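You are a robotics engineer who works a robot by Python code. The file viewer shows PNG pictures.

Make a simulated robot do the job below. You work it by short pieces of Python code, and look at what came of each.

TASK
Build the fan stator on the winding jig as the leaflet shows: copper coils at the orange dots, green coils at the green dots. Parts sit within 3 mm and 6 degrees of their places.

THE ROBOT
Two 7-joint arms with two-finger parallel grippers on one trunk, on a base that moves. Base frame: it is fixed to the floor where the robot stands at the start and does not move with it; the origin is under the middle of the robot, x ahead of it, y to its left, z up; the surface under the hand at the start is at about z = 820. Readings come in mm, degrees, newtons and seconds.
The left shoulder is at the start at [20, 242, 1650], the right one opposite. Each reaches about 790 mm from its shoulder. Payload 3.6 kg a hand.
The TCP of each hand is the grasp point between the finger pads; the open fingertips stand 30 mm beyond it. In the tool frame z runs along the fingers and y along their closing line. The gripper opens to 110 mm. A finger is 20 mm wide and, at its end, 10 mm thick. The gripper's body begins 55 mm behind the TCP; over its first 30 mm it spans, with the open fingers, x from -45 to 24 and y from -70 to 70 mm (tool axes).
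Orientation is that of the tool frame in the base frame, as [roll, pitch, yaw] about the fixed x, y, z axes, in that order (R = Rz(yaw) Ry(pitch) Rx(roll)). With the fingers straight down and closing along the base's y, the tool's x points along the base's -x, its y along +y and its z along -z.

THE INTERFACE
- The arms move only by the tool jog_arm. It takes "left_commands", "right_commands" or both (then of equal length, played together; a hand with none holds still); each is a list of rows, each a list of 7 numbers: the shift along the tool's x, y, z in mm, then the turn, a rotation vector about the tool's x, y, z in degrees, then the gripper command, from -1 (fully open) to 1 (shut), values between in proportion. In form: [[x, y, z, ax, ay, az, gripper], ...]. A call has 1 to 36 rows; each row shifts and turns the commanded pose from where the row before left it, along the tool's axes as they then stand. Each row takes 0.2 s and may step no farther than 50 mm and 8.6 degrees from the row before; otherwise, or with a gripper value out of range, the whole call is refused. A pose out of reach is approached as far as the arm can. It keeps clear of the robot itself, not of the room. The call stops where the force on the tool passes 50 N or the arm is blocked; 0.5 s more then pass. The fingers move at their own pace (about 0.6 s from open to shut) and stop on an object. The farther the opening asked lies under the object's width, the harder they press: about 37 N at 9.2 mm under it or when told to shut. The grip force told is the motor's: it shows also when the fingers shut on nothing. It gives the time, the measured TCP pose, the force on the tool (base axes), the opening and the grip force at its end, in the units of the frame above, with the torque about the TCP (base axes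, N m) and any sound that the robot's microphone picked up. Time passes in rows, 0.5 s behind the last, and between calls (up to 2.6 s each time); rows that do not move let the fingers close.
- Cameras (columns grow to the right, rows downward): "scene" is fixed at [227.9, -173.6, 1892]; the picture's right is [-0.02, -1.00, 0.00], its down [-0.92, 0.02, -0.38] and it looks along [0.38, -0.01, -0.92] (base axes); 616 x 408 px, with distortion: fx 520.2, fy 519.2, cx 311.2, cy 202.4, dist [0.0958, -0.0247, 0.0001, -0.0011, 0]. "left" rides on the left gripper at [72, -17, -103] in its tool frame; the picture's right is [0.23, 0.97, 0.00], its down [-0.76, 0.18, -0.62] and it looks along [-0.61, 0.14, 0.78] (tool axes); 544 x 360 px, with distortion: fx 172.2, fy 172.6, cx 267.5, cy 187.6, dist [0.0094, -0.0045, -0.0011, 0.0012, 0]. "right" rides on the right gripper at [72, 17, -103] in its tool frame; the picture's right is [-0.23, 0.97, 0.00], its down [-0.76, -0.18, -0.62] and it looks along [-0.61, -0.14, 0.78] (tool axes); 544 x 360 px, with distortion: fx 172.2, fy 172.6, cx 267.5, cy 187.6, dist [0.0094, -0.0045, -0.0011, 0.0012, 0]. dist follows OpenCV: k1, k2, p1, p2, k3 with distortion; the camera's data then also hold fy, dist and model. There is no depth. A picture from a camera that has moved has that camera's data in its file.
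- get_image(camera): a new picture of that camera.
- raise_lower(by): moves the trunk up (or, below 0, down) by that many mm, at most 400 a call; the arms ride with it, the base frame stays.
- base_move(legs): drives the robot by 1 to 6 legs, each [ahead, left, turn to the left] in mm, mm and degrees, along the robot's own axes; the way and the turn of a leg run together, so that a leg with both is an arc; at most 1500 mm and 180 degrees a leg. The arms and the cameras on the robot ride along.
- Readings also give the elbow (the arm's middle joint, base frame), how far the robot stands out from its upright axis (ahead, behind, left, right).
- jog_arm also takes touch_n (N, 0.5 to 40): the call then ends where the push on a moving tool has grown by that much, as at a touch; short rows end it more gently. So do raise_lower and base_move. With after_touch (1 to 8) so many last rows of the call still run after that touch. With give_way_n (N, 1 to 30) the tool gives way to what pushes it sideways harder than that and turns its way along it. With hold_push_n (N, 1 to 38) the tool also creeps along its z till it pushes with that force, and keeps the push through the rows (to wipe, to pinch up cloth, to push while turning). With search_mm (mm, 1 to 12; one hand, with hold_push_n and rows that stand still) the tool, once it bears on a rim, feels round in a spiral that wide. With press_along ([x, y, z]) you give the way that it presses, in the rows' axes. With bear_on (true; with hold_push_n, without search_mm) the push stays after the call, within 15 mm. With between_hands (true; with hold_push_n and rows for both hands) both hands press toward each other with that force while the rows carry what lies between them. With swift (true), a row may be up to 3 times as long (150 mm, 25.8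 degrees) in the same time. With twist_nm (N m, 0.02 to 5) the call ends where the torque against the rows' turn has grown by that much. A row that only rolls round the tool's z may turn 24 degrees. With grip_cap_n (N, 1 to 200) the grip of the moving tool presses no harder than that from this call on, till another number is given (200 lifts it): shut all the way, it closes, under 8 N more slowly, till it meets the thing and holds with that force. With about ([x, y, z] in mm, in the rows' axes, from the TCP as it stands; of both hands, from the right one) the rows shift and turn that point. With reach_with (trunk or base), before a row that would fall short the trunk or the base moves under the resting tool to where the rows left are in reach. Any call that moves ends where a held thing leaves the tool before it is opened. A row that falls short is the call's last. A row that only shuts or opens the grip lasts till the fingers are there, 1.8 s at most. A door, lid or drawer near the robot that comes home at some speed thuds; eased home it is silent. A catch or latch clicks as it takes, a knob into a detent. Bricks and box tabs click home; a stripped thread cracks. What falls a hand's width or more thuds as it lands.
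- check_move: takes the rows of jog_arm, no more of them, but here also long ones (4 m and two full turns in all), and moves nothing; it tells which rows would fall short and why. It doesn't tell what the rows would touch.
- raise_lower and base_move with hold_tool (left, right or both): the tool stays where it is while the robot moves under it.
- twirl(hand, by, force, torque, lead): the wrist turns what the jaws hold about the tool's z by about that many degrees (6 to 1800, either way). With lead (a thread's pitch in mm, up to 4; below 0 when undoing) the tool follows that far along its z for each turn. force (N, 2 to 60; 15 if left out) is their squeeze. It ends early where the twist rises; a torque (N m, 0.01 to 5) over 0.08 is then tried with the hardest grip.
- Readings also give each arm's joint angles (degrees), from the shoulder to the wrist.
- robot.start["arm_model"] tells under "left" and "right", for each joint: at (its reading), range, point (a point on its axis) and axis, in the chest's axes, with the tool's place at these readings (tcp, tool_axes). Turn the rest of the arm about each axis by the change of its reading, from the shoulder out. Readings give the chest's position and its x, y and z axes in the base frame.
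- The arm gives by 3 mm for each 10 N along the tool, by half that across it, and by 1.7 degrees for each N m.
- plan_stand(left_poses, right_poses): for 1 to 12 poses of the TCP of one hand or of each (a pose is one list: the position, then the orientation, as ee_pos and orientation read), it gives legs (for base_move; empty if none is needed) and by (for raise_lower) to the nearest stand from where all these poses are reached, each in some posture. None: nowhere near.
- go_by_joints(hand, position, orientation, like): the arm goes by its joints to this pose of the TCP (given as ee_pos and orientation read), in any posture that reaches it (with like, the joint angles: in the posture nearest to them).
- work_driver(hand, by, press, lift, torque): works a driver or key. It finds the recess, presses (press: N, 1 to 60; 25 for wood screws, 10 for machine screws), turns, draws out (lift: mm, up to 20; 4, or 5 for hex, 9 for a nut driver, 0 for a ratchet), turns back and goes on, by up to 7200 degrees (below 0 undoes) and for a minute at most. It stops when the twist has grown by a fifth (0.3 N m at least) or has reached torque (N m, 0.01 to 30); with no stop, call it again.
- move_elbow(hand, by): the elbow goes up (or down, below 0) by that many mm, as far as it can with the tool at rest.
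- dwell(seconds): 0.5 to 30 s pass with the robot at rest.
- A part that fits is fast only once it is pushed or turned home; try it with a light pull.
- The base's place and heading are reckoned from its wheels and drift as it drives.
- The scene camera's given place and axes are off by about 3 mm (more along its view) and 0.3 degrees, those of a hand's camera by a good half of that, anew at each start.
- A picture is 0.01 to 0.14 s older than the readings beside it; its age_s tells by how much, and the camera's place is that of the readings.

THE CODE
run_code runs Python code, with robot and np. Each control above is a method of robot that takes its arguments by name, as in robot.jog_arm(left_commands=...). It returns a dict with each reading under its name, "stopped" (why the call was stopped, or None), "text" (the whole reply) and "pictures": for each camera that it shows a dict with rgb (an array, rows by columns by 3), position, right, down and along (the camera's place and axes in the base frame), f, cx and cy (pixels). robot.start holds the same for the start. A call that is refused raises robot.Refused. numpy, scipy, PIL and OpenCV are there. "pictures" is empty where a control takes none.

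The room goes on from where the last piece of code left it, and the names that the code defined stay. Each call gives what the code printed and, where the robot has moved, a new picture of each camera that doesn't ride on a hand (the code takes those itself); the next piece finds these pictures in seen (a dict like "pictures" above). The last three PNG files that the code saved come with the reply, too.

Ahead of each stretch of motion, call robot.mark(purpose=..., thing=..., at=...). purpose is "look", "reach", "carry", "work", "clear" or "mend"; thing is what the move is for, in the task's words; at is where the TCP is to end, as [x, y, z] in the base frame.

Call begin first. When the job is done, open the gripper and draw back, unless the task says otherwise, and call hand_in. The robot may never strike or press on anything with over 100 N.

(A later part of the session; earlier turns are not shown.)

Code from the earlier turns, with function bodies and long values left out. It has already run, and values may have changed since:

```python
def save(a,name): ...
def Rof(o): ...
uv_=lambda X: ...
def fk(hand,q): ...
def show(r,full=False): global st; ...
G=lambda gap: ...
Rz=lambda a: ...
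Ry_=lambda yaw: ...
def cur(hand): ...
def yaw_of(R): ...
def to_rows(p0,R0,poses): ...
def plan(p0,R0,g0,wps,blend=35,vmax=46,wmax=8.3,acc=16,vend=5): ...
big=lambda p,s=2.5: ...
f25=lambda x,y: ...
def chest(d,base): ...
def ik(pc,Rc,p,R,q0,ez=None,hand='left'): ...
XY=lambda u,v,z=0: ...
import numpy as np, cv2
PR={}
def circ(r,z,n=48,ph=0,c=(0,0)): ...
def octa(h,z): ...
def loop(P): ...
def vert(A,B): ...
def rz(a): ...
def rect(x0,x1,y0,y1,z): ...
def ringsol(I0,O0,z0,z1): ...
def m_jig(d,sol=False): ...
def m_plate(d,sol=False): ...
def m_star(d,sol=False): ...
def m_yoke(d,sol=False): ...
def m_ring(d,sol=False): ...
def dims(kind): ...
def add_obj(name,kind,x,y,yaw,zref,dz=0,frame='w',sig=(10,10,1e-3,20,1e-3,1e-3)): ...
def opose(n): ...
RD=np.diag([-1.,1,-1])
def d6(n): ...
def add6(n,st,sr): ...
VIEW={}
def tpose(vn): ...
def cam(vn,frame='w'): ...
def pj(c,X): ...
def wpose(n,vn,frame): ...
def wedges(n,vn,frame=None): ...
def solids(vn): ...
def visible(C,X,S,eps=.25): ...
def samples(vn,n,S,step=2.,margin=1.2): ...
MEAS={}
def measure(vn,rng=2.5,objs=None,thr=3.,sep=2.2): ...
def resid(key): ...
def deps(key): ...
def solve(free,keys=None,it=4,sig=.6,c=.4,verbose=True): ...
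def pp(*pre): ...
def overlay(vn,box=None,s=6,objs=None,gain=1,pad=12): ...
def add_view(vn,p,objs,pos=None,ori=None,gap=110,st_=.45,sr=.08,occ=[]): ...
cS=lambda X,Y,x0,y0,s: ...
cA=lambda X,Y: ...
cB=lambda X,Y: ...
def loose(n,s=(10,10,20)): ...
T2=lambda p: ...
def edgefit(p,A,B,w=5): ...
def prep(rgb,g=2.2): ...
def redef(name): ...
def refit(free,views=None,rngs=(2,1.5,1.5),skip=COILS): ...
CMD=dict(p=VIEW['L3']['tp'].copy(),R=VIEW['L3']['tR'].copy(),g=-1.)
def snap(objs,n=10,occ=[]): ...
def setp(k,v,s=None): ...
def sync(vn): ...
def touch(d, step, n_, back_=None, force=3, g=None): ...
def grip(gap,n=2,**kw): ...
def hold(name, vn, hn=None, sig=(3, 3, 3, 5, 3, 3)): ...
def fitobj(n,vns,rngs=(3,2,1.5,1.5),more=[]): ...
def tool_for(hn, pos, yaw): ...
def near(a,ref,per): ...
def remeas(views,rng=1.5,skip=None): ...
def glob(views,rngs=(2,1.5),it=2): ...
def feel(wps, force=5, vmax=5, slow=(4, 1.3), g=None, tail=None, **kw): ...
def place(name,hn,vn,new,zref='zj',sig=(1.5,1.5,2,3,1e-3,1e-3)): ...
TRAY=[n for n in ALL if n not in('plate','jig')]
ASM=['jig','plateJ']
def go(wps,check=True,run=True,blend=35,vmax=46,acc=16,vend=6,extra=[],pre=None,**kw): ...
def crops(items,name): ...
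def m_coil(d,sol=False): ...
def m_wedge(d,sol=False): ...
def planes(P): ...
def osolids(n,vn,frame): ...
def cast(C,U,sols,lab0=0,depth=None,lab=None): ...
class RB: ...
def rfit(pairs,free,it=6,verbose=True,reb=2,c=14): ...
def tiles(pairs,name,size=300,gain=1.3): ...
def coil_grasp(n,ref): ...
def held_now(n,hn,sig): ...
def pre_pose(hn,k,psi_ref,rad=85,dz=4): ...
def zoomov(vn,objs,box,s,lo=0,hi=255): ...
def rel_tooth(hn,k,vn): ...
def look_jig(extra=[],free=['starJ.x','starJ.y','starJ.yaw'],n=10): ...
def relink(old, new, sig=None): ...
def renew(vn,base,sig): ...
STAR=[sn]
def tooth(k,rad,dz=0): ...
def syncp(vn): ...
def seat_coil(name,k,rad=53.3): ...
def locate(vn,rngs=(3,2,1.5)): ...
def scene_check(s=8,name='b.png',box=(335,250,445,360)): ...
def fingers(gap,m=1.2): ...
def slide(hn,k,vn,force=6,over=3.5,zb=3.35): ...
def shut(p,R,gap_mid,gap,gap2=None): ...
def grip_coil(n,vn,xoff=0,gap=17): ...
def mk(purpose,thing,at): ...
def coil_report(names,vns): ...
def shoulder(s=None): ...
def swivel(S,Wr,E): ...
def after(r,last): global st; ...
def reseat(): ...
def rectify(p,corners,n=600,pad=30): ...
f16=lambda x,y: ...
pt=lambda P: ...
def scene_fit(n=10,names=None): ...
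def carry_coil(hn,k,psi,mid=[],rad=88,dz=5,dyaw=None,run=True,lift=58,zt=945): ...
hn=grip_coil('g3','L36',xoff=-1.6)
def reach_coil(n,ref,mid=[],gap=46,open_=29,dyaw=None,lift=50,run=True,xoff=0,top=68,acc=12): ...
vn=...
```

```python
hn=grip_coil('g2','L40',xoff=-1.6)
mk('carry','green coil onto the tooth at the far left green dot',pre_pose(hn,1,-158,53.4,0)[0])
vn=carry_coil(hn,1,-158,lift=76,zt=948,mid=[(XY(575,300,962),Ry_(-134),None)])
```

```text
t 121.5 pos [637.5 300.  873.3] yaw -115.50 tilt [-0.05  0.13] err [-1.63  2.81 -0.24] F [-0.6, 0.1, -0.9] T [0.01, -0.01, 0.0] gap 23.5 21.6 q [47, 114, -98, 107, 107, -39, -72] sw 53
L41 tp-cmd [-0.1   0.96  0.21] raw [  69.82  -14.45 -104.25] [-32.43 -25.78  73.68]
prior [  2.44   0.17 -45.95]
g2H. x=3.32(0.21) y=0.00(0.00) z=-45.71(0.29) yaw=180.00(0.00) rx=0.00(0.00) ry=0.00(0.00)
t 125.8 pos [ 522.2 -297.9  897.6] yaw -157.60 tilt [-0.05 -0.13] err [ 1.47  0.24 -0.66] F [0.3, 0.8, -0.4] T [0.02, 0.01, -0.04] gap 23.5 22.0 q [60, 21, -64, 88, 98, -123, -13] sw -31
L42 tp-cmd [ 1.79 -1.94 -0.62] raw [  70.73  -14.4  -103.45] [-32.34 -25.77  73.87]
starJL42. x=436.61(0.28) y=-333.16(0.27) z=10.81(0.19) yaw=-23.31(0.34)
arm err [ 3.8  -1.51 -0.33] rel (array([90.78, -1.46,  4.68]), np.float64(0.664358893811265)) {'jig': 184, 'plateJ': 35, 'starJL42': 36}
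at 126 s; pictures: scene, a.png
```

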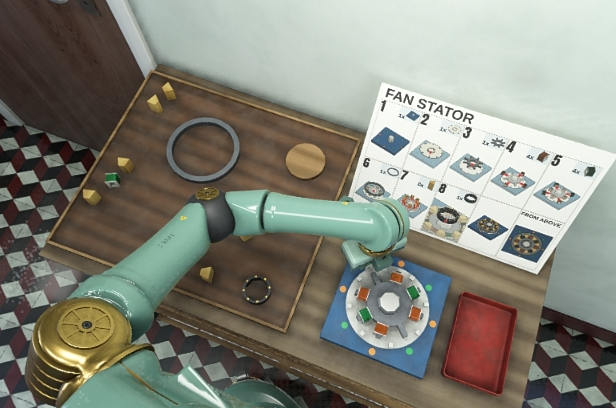

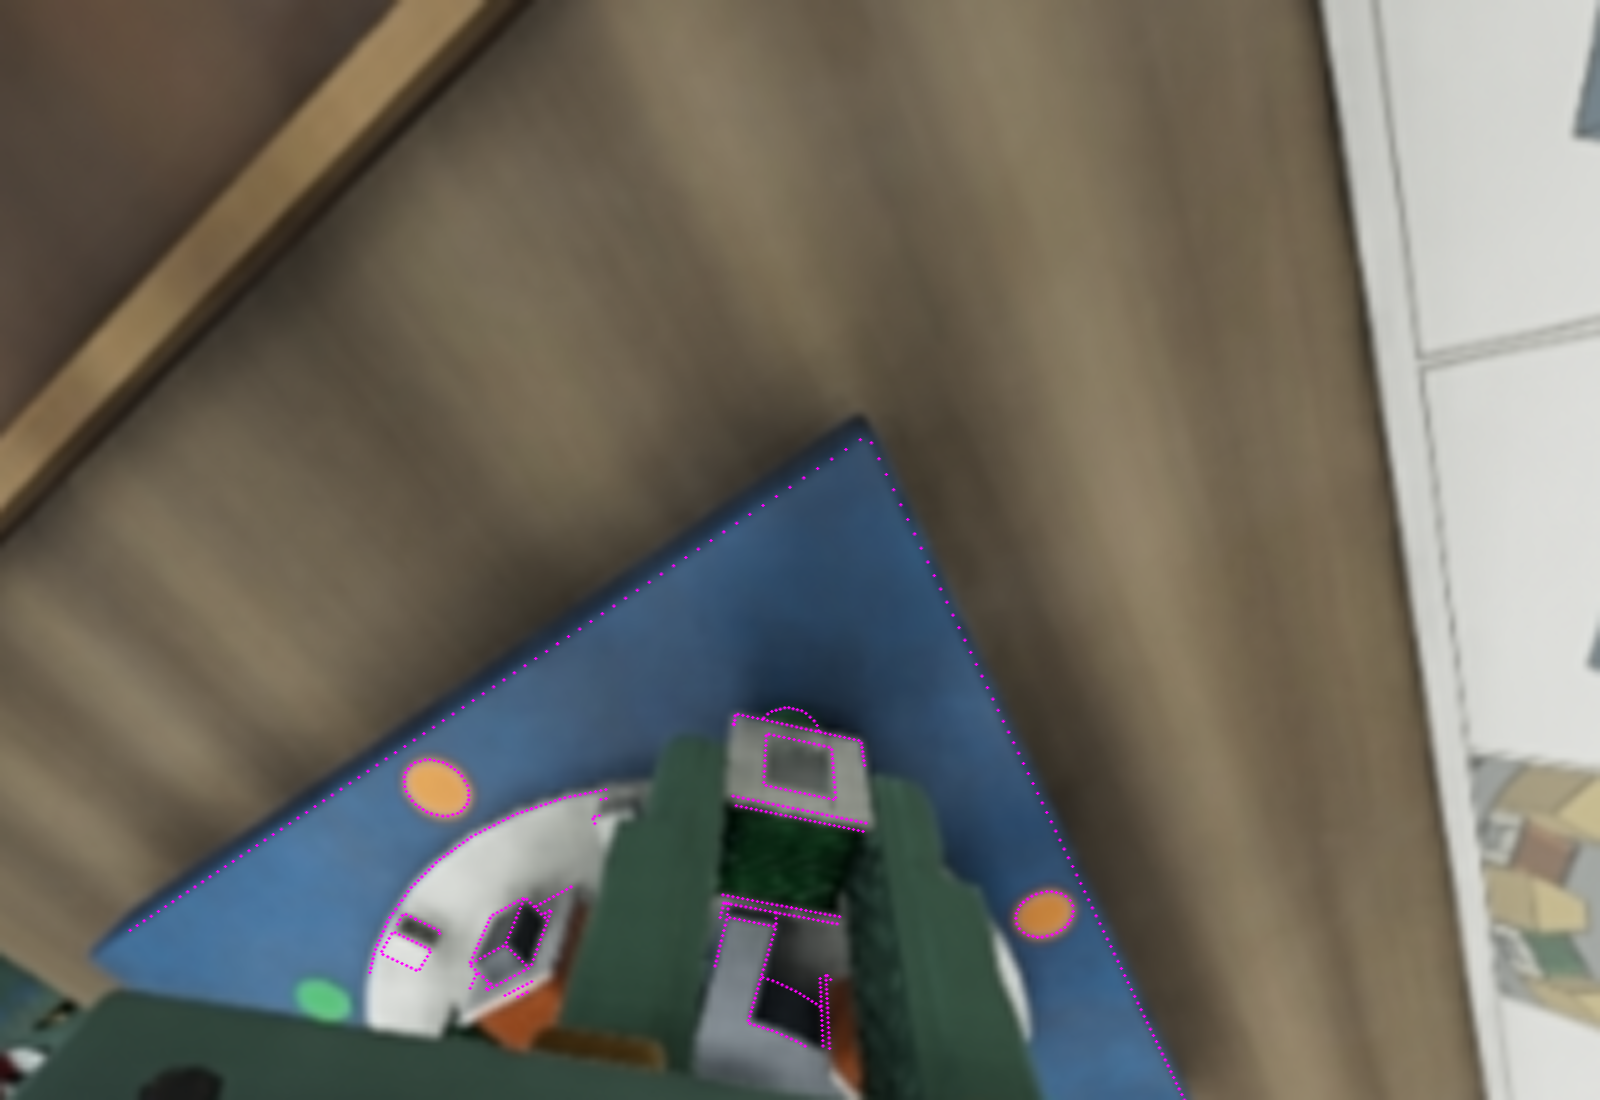

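```python
h2=relink(hn,hn+'x',(.5,.4,.3,2,.5,2)); o=VIEW['L42']['objs']; o[o.index(hn)]=h2; o=VIEW['L41']['objs']; h3=relink(hn,hn+'y',(.5,.4,.3,2,.5,2)); o[o.index(hn)]=h3
rfit([('L42',h2),('L41',h3)],[h2+'.',h3+'.'],it=6); pp(h2+'.',h3+'.')
save(np.hstack([zoomov('L41',[h3],(245,132,294,192),15,0,200),zoomov('L42',[h2],(245,132,294,192),15,0,200)]),'b.png')
```

```text
L42/g2Hx:2.8 L41/g2Hy:1.9 last step 0.18
g2Hx. x=3.74(0.14) y=0.02(0.13) z=-45.51(0.22) yaw=180.82(0.38) rx=0.06(0.36) ry=1.89(0.30)
g2Hy. x=3.11(0.24) y=0.10(0.18) z=-45.77(0.25) yaw=180.77(0.55) rx=0.16(0.45) ry=-1.10(0.52)
at 126 s; pictures: b.png
```

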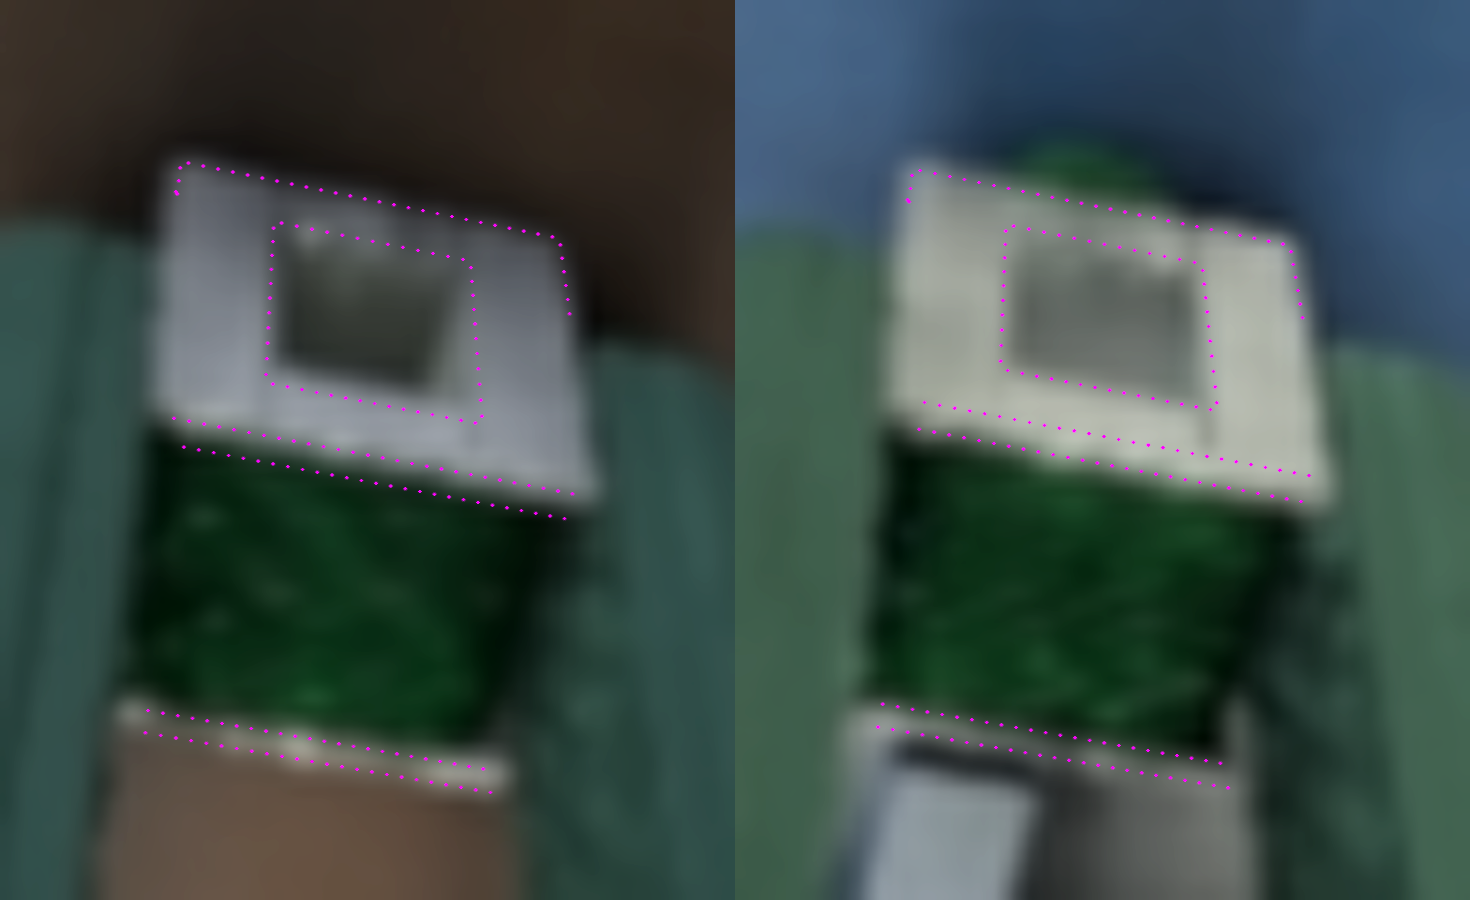

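```python
PR[hn+'.x']=3.0
vn=slide(hn,1,'L42',over=.7)
```

```text
t 129.0 pos [ 484.4 -311.6  892.8] yaw -158.00 tilt [ 0.22 -0.02] err [-3.78  1.04  0.  ] F [2.3, -0.4, -2.5] T [-0.01, -0.08, 0.03] gap 23.5 22.2 q [60, 17, -66, 89, 97, -123, -8] sw -32
L43 tp-cmd [-3.21 -0.2  -0.55] raw [  72.05  -16.04 -102.18] [-32.48 -25.85  73.76]
starJL43. x=436.92(0.18) y=-333.36(0.14) z=10.90(0.25) yaw=-22.02(0.19)
rel (array([52.01,  0.1 , -0.72]), np.float64(-0.9912752482719718))
at 129 s; pictures: scene, a.png
```

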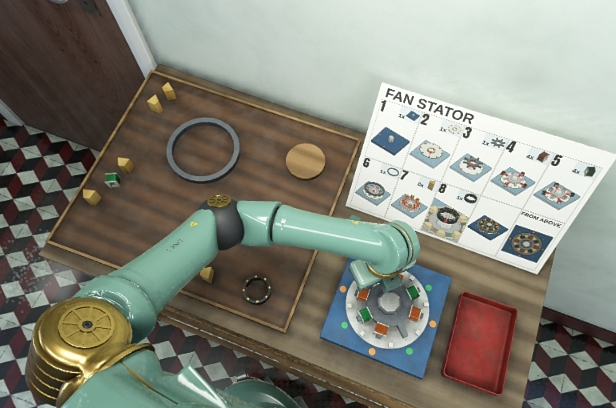

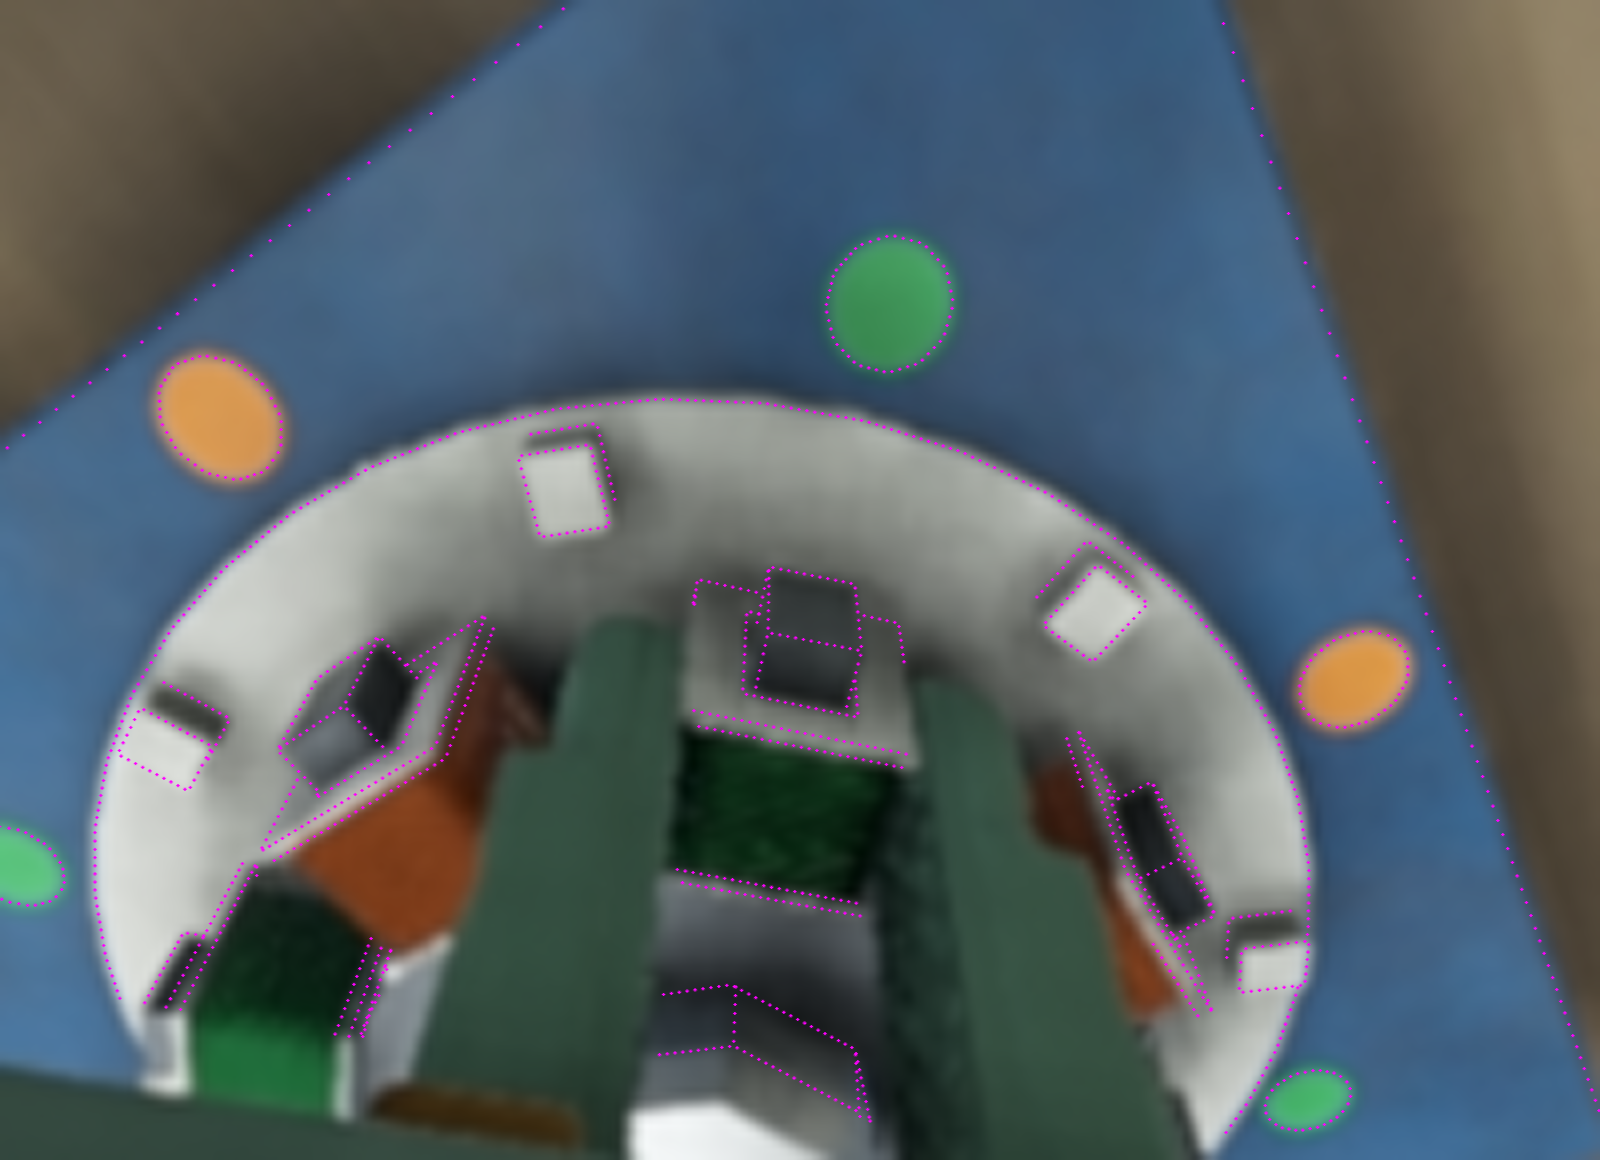

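```python
seat_coil('K1',1,52.1); syncp('L43')
rfit([('L40','g1'),('L41','g1'),('L40','w3b'),('L41','w3b')],['g1.','w3b.'],it=4); pp('g1.','w3b.')
pg,Rg=coil_grasp('g1',-170); t,R=opose('w3b'); print((m_wedge(dims('wedge'),True)[0][:4]@R.T+t-pg)@(Rg@RD))
mk('reach','green coil 4 (step 5), after letting go of the third',pg)
vn=reach_coil('g1',-170,xoff=1.8,lift=48,top=75,open_=27.5,gap=38,mid=[(XY(620,200,950),Ry_(-166),G(34))],acc=9)
if vn: scene_fit(); scene_check(7)
```

```text
L40/g1:2.1 L41/g1:2.2 L40/w3b:1.9 L41/w3b:1.9 last step 0.05
g1. x=736.64(0.03) y=243.40(0.07) yaw=5.22(0.14)
w3b. x=767.72(0.03) y=218.04(0.04) yaw=-10.31(0.21)
[[-17.85  31.53  -5.54]
 [-34.33  42.99  -5.54]
 [-41.2   18.26  -5.54]
 [-21.17  19.57  -5.54]]
t 134.0 pos [732.9 244.7 876.5] yaw -174.90 tilt [-0.3  -0.03] err [-1.95  1.46  1.62] F [-0.9, -0.3, 0.3] T [-0.01, 0.02, 0.0] gap 37.6 0.1 q [29, 102, -69, 91, 119, -53, -130] sw 42
L44 tp-cmd [-1.37 -0.07  1.65] raw [  72.63  -15.56 -103.48] [-32.3  -25.73  73.81]
L44/g1:2.0 last step 0.17
in hand [ -1.83  -0.18 -47.8 ] -0.15106890160956254 arm err [0.11 0.23 0.93] {'w3b': 95, 'w4': 18, 'yoke': 440}
star [-0.14  0.12 10.9 ] 1.5733536157644359
K0 to jig [54.34  0.98  3.3 ] dyaw 2.1 to star [54.52 -0.57 -7.6 ]
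K4 to jig [53.31  1.35  3.3 ] dyaw -0.0 to star [53.16 -0.05 -7.6 ]
K-2 to jig [52.78  0.91  3.3 ] dyaw 2.0 to star [52.85 -0.36 -7.6 ]
K2 to jig [53.83  0.81  3.3 ] dyaw 0.8 to star [53.77 -0.84 -7.6 ]
K-1 to jig [52.52  0.81  3.6 ] dyaw 0.7 to star [52.69 -0.56 -7.3 ]
K3 to jig [52.77  1.34  3.6 ] dyaw 0.8 to star [52.62 -0.18 -7.3 ]
K1 to jig [52.41  1.69  3.6 ] dyaw 2.2 to star [52.51  0.08 -7.3 ]
at 134 s; pictures: scene, a.png, b.png
```

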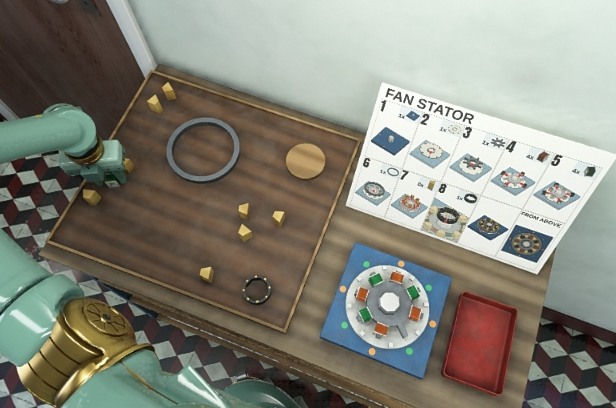

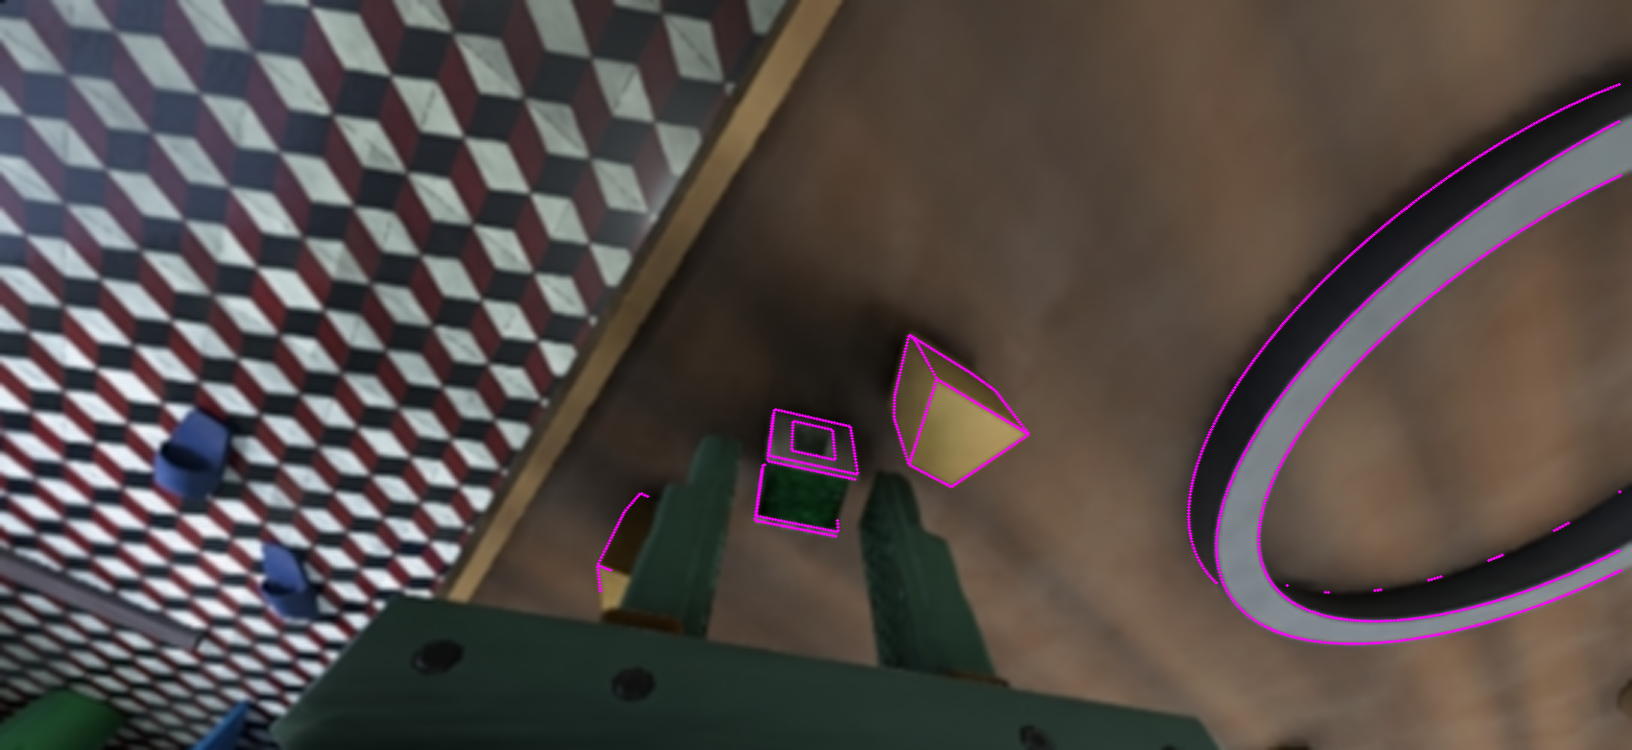

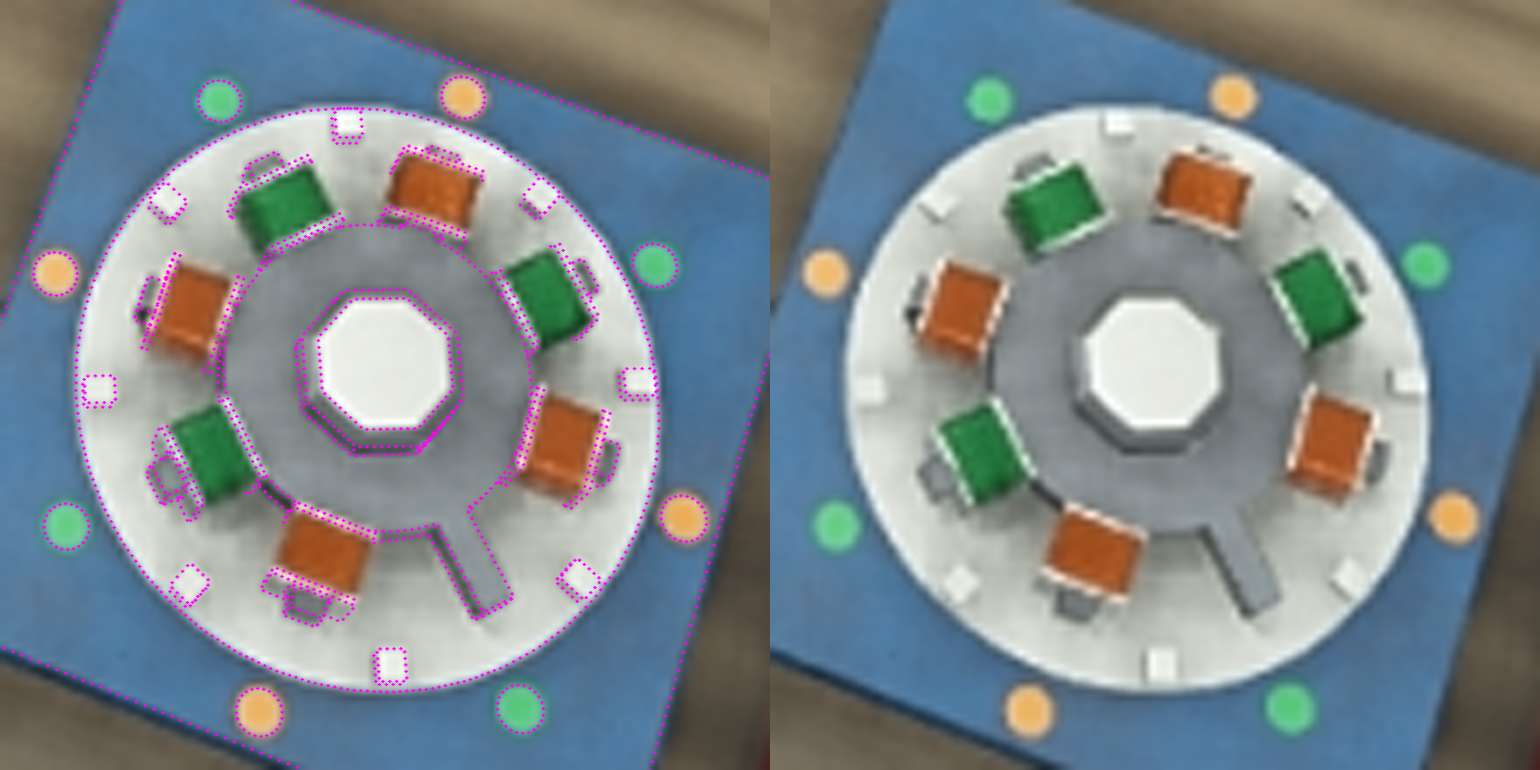

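```python
hn=grip_coil('g1','L44',xoff=1.8)
mk('carry','green coil onto the tooth at the near right green dot',pre_pose(hn,-3,-158,53.4,0)[0])
vn=carry_coil(hn,-3,-158,lift=76,zt=955,mid=[(XY(570,200,965),Ry_(-168),None)])
```

```text
t 135.0 pos [731.8 244.7 875.5] yaw -174.90 tilt [-0.3  -0.03] err [-2.91  0.97 -0.31] F [0.4, 0.4, -0.4] T [0.0, -0.02, 0.0] gap 22.9 23.8 q [29, 102, -69, 91, 118, -53, -130] sw 44
L45 tp-cmd [-2.05 -0.6   0.28] raw [  73.21  -15.4  -104.58] [-32.29 -25.77  73.81]
prior [ -2.64  -0.31 -47.76]
g1H. x=-1.40(0.24) y=0.00(0.00) z=-47.67(0.35) yaw=180.00(0.00) rx=0.00(0.00) ry=0.00(0.00)
t 140.1 pos [ 353.8 -367.2  899.1] yaw -157.10 tilt [-0.  0.] err [-0.54  1.25 -1.2 ] F [0.7, 0.3, -0.6] T [0.06, -0.05, 0.0] gap 22.9 24.3 q [59, -3, -70, 82, 95, -128, 7] sw -40
L46 tp-cmd [-0.8  -0.7  -1.39] raw [  70.04  -15.47 -102.8 ] [-32.63 -25.92  73.62]
starJL46. x=436.43(0.09) y=-333.79(0.10) z=11.02(0.15) yaw=-22.49(0.17)
arm err [ 0.07  0.41 -0.63] rel (array([87.5 ,  0.17,  4.26]), np.float64(0.4414104539559389)) {'jig': 352, 'plateJ': 232, 'starJL46': 128}
at 140 s; pictures: scene, a.png
```

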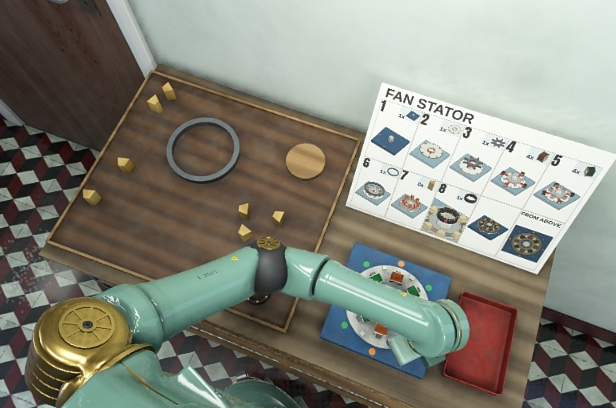

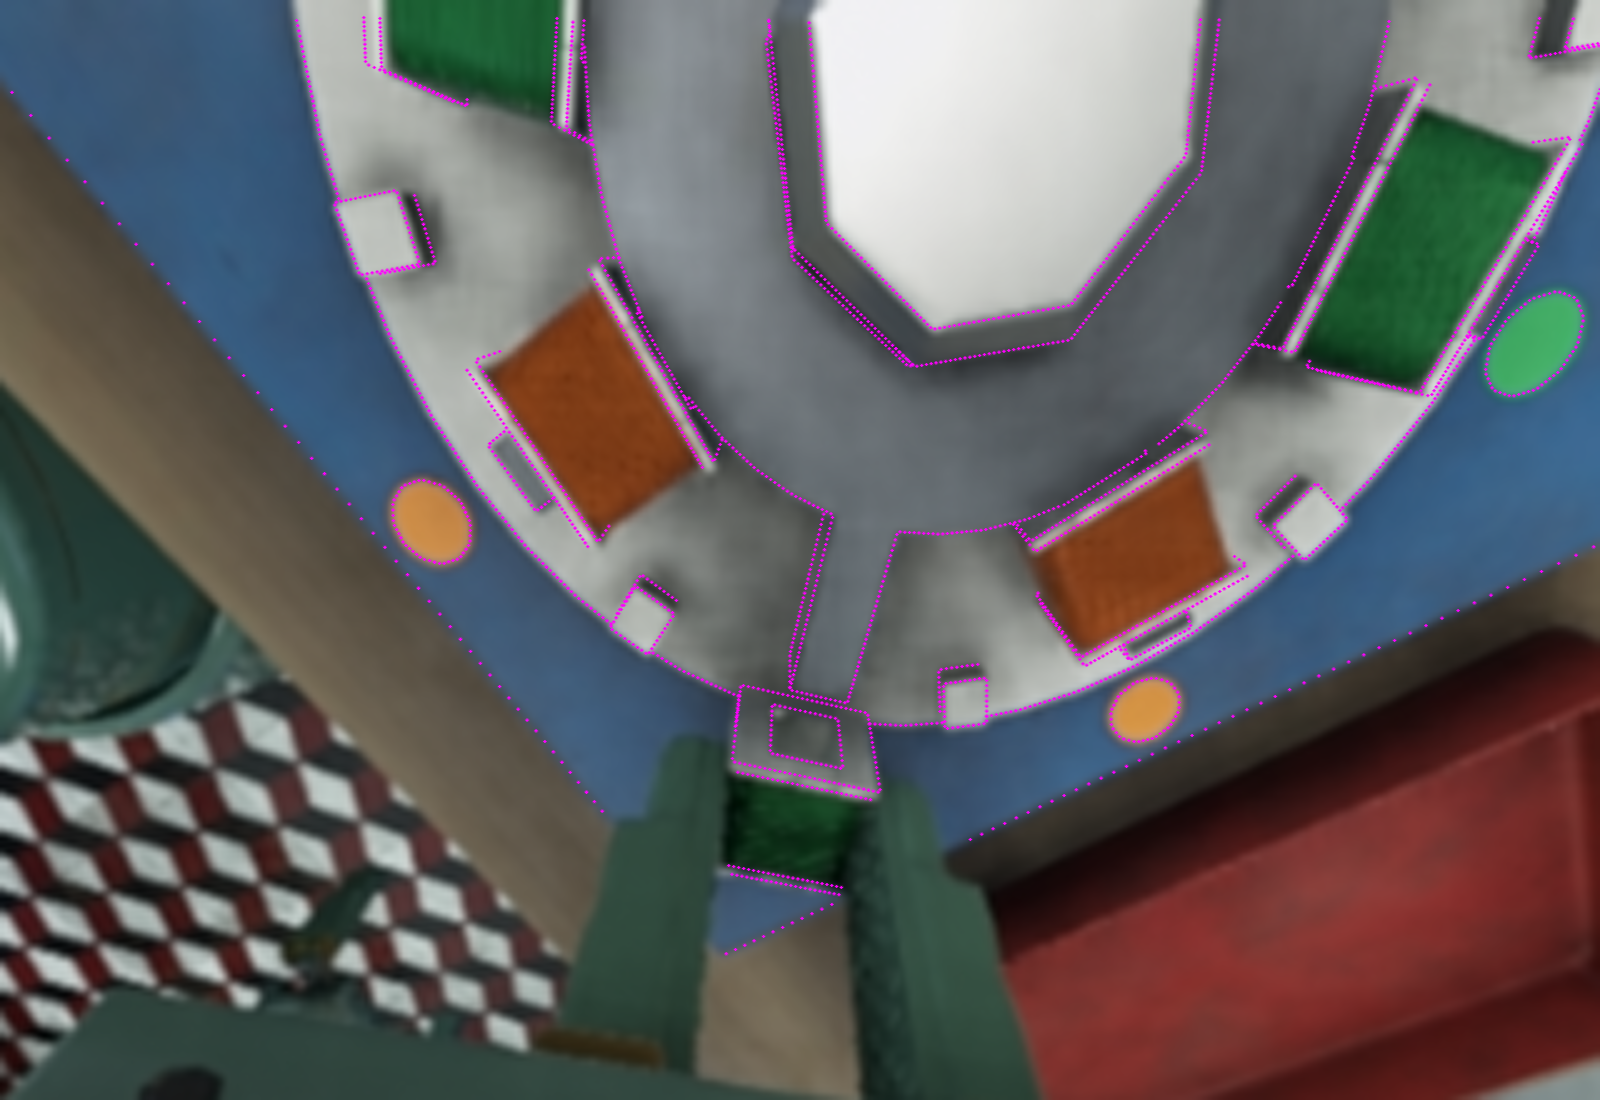

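```python
sync('L46'); k=-3; psi=yaw_of(CMD['R']); dz=PR['zj']+3.35-tooth(k,0)[0][2]
p1,R=pre_pose(hn,k,psi,84,dz); p2,_=pre_pose(hn,k,psi,80.5,dz); p3,_=pre_pose(hn,k,psi,68,dz)
J,_=opose('jig'); th=PR['jig.yaw']+45*k; p4,R4=tool_for(hn,J+rz(th)@[52.9,-.7,3.35],near(th,psi,180)+PR[hn+'.yaw'])
r=feel([(p1,R),(p2,R),(p3,R),(p4,R4)],force=6,vmax=4,slow=(5,1.3))
vn=snap(ASM+[hn],n=12); locate(vn); sn=renew(vn,'starJ',(.4,.4,.3,1.,1e-3,1e-3)); STAR[0]=sn
for rng in(2,1.5): remeas([vn],rng); solve(['d'+vn,sn+'.'],verbose=False)
pp(sn+'.'); print('rel',rel_tooth(hn,k,vn)); save(overlay(vn,box=(150,0,400,215),s=6),'a.png')
```

```text
t 143.5 pos [ 385.1 -351.9  895. ] yaw -158.50 tilt [-0.06 -0.13] err [-0.85  0.89  0.24] F [0.0, -1.8, 0.2] T [-0.07, -0.02, 0.0] gap 22.9 23.1 q [59, 2, -69, 85, 95, -127, 3] sw -39
L47 tp-cmd [-0.92 -0.68  0.04] raw [  70.54  -15.92 -102.95] [-32.42 -25.75  73.74]
starJL47. x=436.44(0.07) y=-333.28(0.06) z=11.01(0.12) yaw=-23.00(0.16)
rel (array([52.82, -0.31, -0.14]), np.float64(-0.40922537276168214))
at 144 s; pictures: scene, a.png
```

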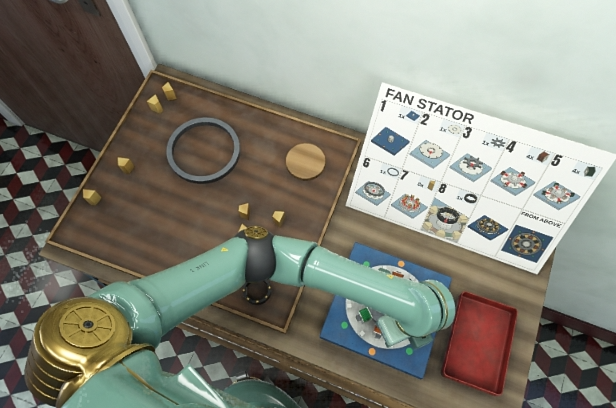

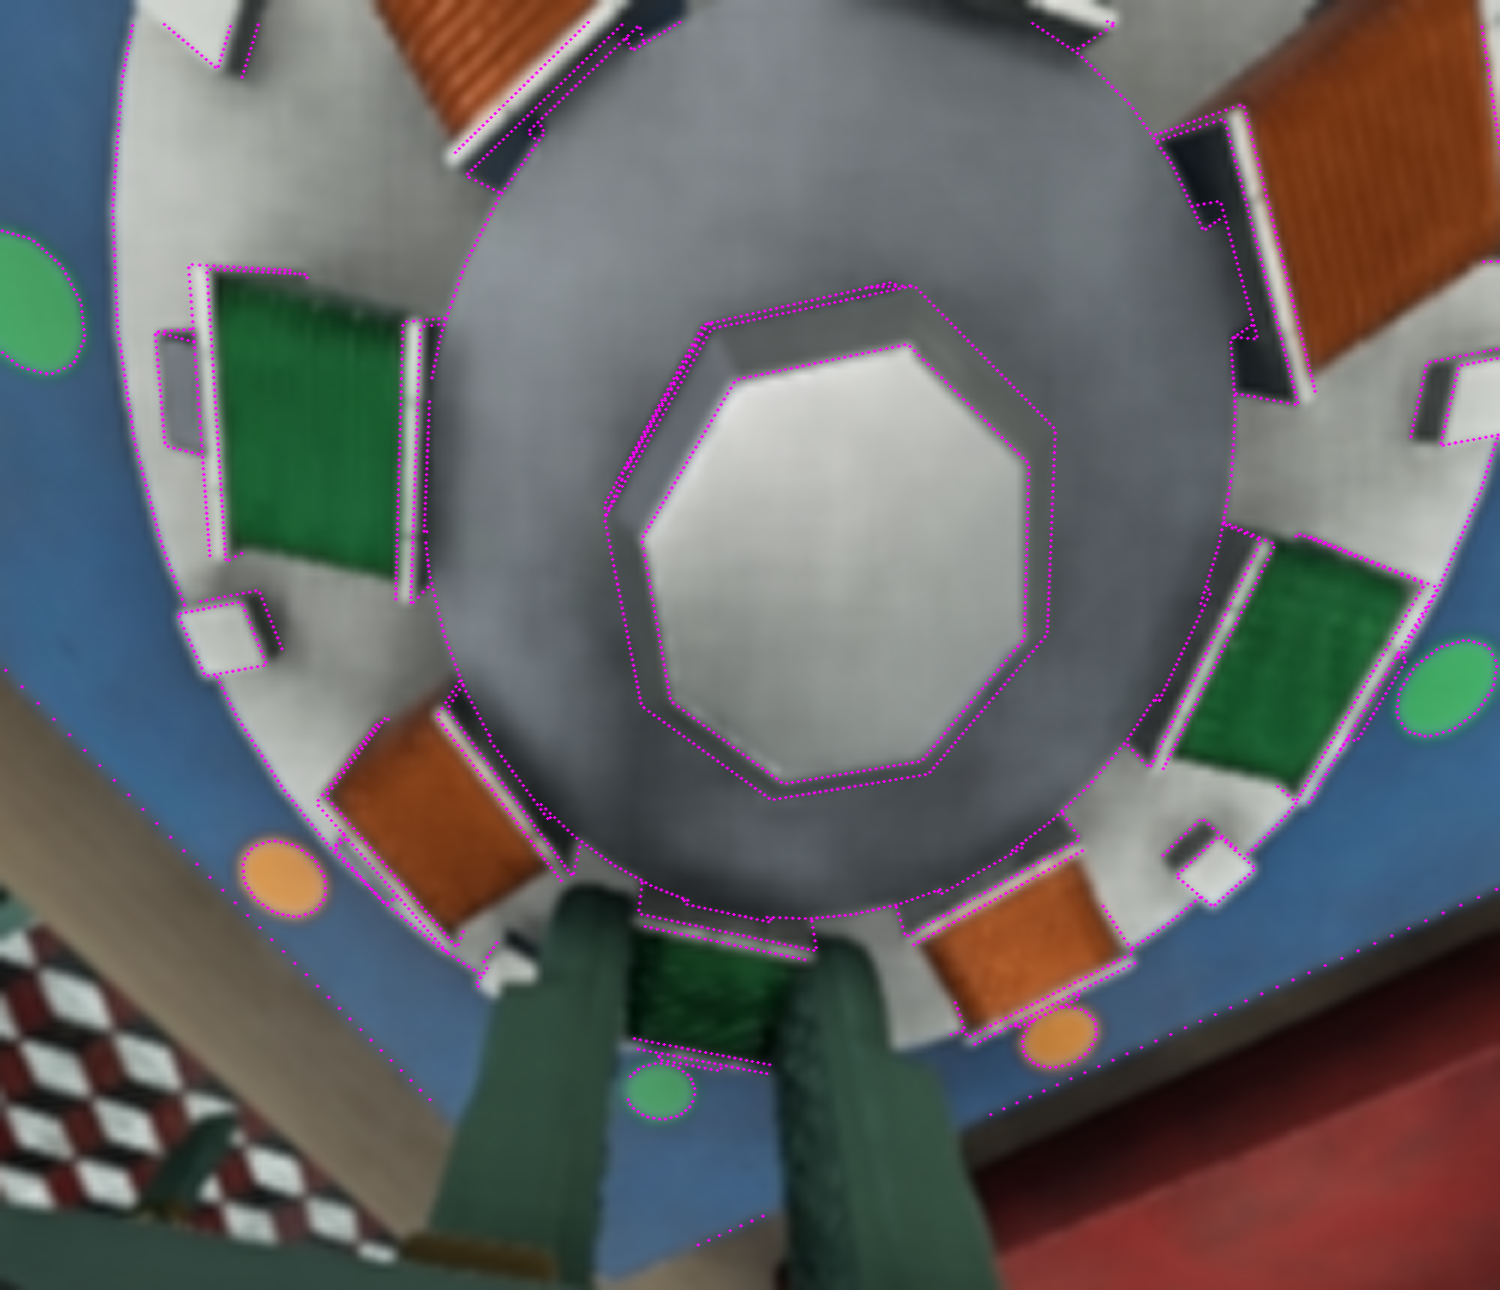

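```python
seat_coil('K-3',-3,52.8); syncp('L47')
remeas(['L44','L45','L27','L28'],1.5); solve(['yoke.','yoke:','dL44','dL45','dL27','dL28']); pp('yoke.','yoke:')
def yoke_grasp(phi):
    t,_=opose('yoke'); rm=(PR['yoke:ro']+np.sqrt(PR['yoke:ri']**2-100))/2
    return t+rz(phi)@[rm,0,PR['yoke:h']-14.2+30],Ry_(phi+90)
pg,Rg=yoke_grasp(134.5); print(pg,yaw_of(Rg)); p0=CMD['p'].copy()
mk('reach','yoke ring (step 6), after letting go of the last coil',pg)
r=go([(p0+[0,0,50],None,G(27.3)),(XY(590,130,950),Ry_(-146),G(36)),(pg+[0,0,80],Rg,G(38)),(pg+[0,0,2],Rg,None)],blend=[25,80,35],pre=G(27.3),vend=3,acc=10)
if r:
    vn=snap(TRAY+ASM); locate(vn); print(wpose('yoke',vn,'t')[0],tpose(vn)[0]-CMD['p']); save(overlay(vn,box=(0,0,544,260),s=3),'a.png'); scene_fit(); scene_check(7)
```

```text
S1:203/0.09 L3:320/0.11 L0:28/0.06 L4:397/0.16 L5:343/0.20 L6:354/0.20 L19:14/0.07 L20:7/0.27 L27:316/0.17 L28:326/0.18 L29:82/0.16 L40:33/0.15 L41:41/0.10 L44:554/0.15 L45:555/0.14
yoke. x=810.00(0.04) y=51.13(0.04)
yoke: ri=70.06(0.03) ro=81.72(0.03) h=15.81(0.04)
[757.06 105.   859.62] -135.50000000000003
t 148.6 pos [753.3 108.  860.9] yaw -135.20 tilt [ 0.14 -0.14] err [-3.76  3.   -0.72] F [1.5, -0.9, -0.6] T [-0.03, -0.01, 0.01] gap 38.2 0.1 q [18, 81, -35, 90, 103, -79, -62] sw 11
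L48 tp-cmd [-2.98  1.17 -0.98] raw [  70.45  -15.09 -102.75] [-32.5  -25.82  73.79]
[  0.65  78.46 -32.51] [-1.88  2.37 -1.29]
star [-0.29  0.46 10.9 ] 0.5458527373664204
K0 to jig [54.35  1.01  3.3 ] dyaw 2.1 to star [54.8   0.18 -7.6 ]
K4 to jig [53.95 -0.09  3.3 ] dyaw 0.4 to star [53.5  -0.29 -7.6 ]
K-2 to jig [52.79  0.77  3.3 ] dyaw 1.7 to star [53.1   0.71 -7.6 ]
K2 to jig [54.66  1.62  3.3 ] dyaw 0.3 to star [54.37  0.66 -7.6 ]
K-1 to jig [52.51  0.75  3.6 ] dyaw 0.7 to star [53.05  0.35 -7.3 ]
K3 to jig [52.82  1.24  3.6 ] dyaw 0.5 to star [52.3   0.64 -7.3 ]
K1 to jig [52.4   1.35  3.6 ] dyaw 2.2 to star [52.5   0.32 -7.3 ]
K-3 to jig [53.23  0.04  3.6 ] dyaw 0.1 to star [53.14  0.06 -7.3 ]
at 149 s; pictures: scene, a.png, b.png
```

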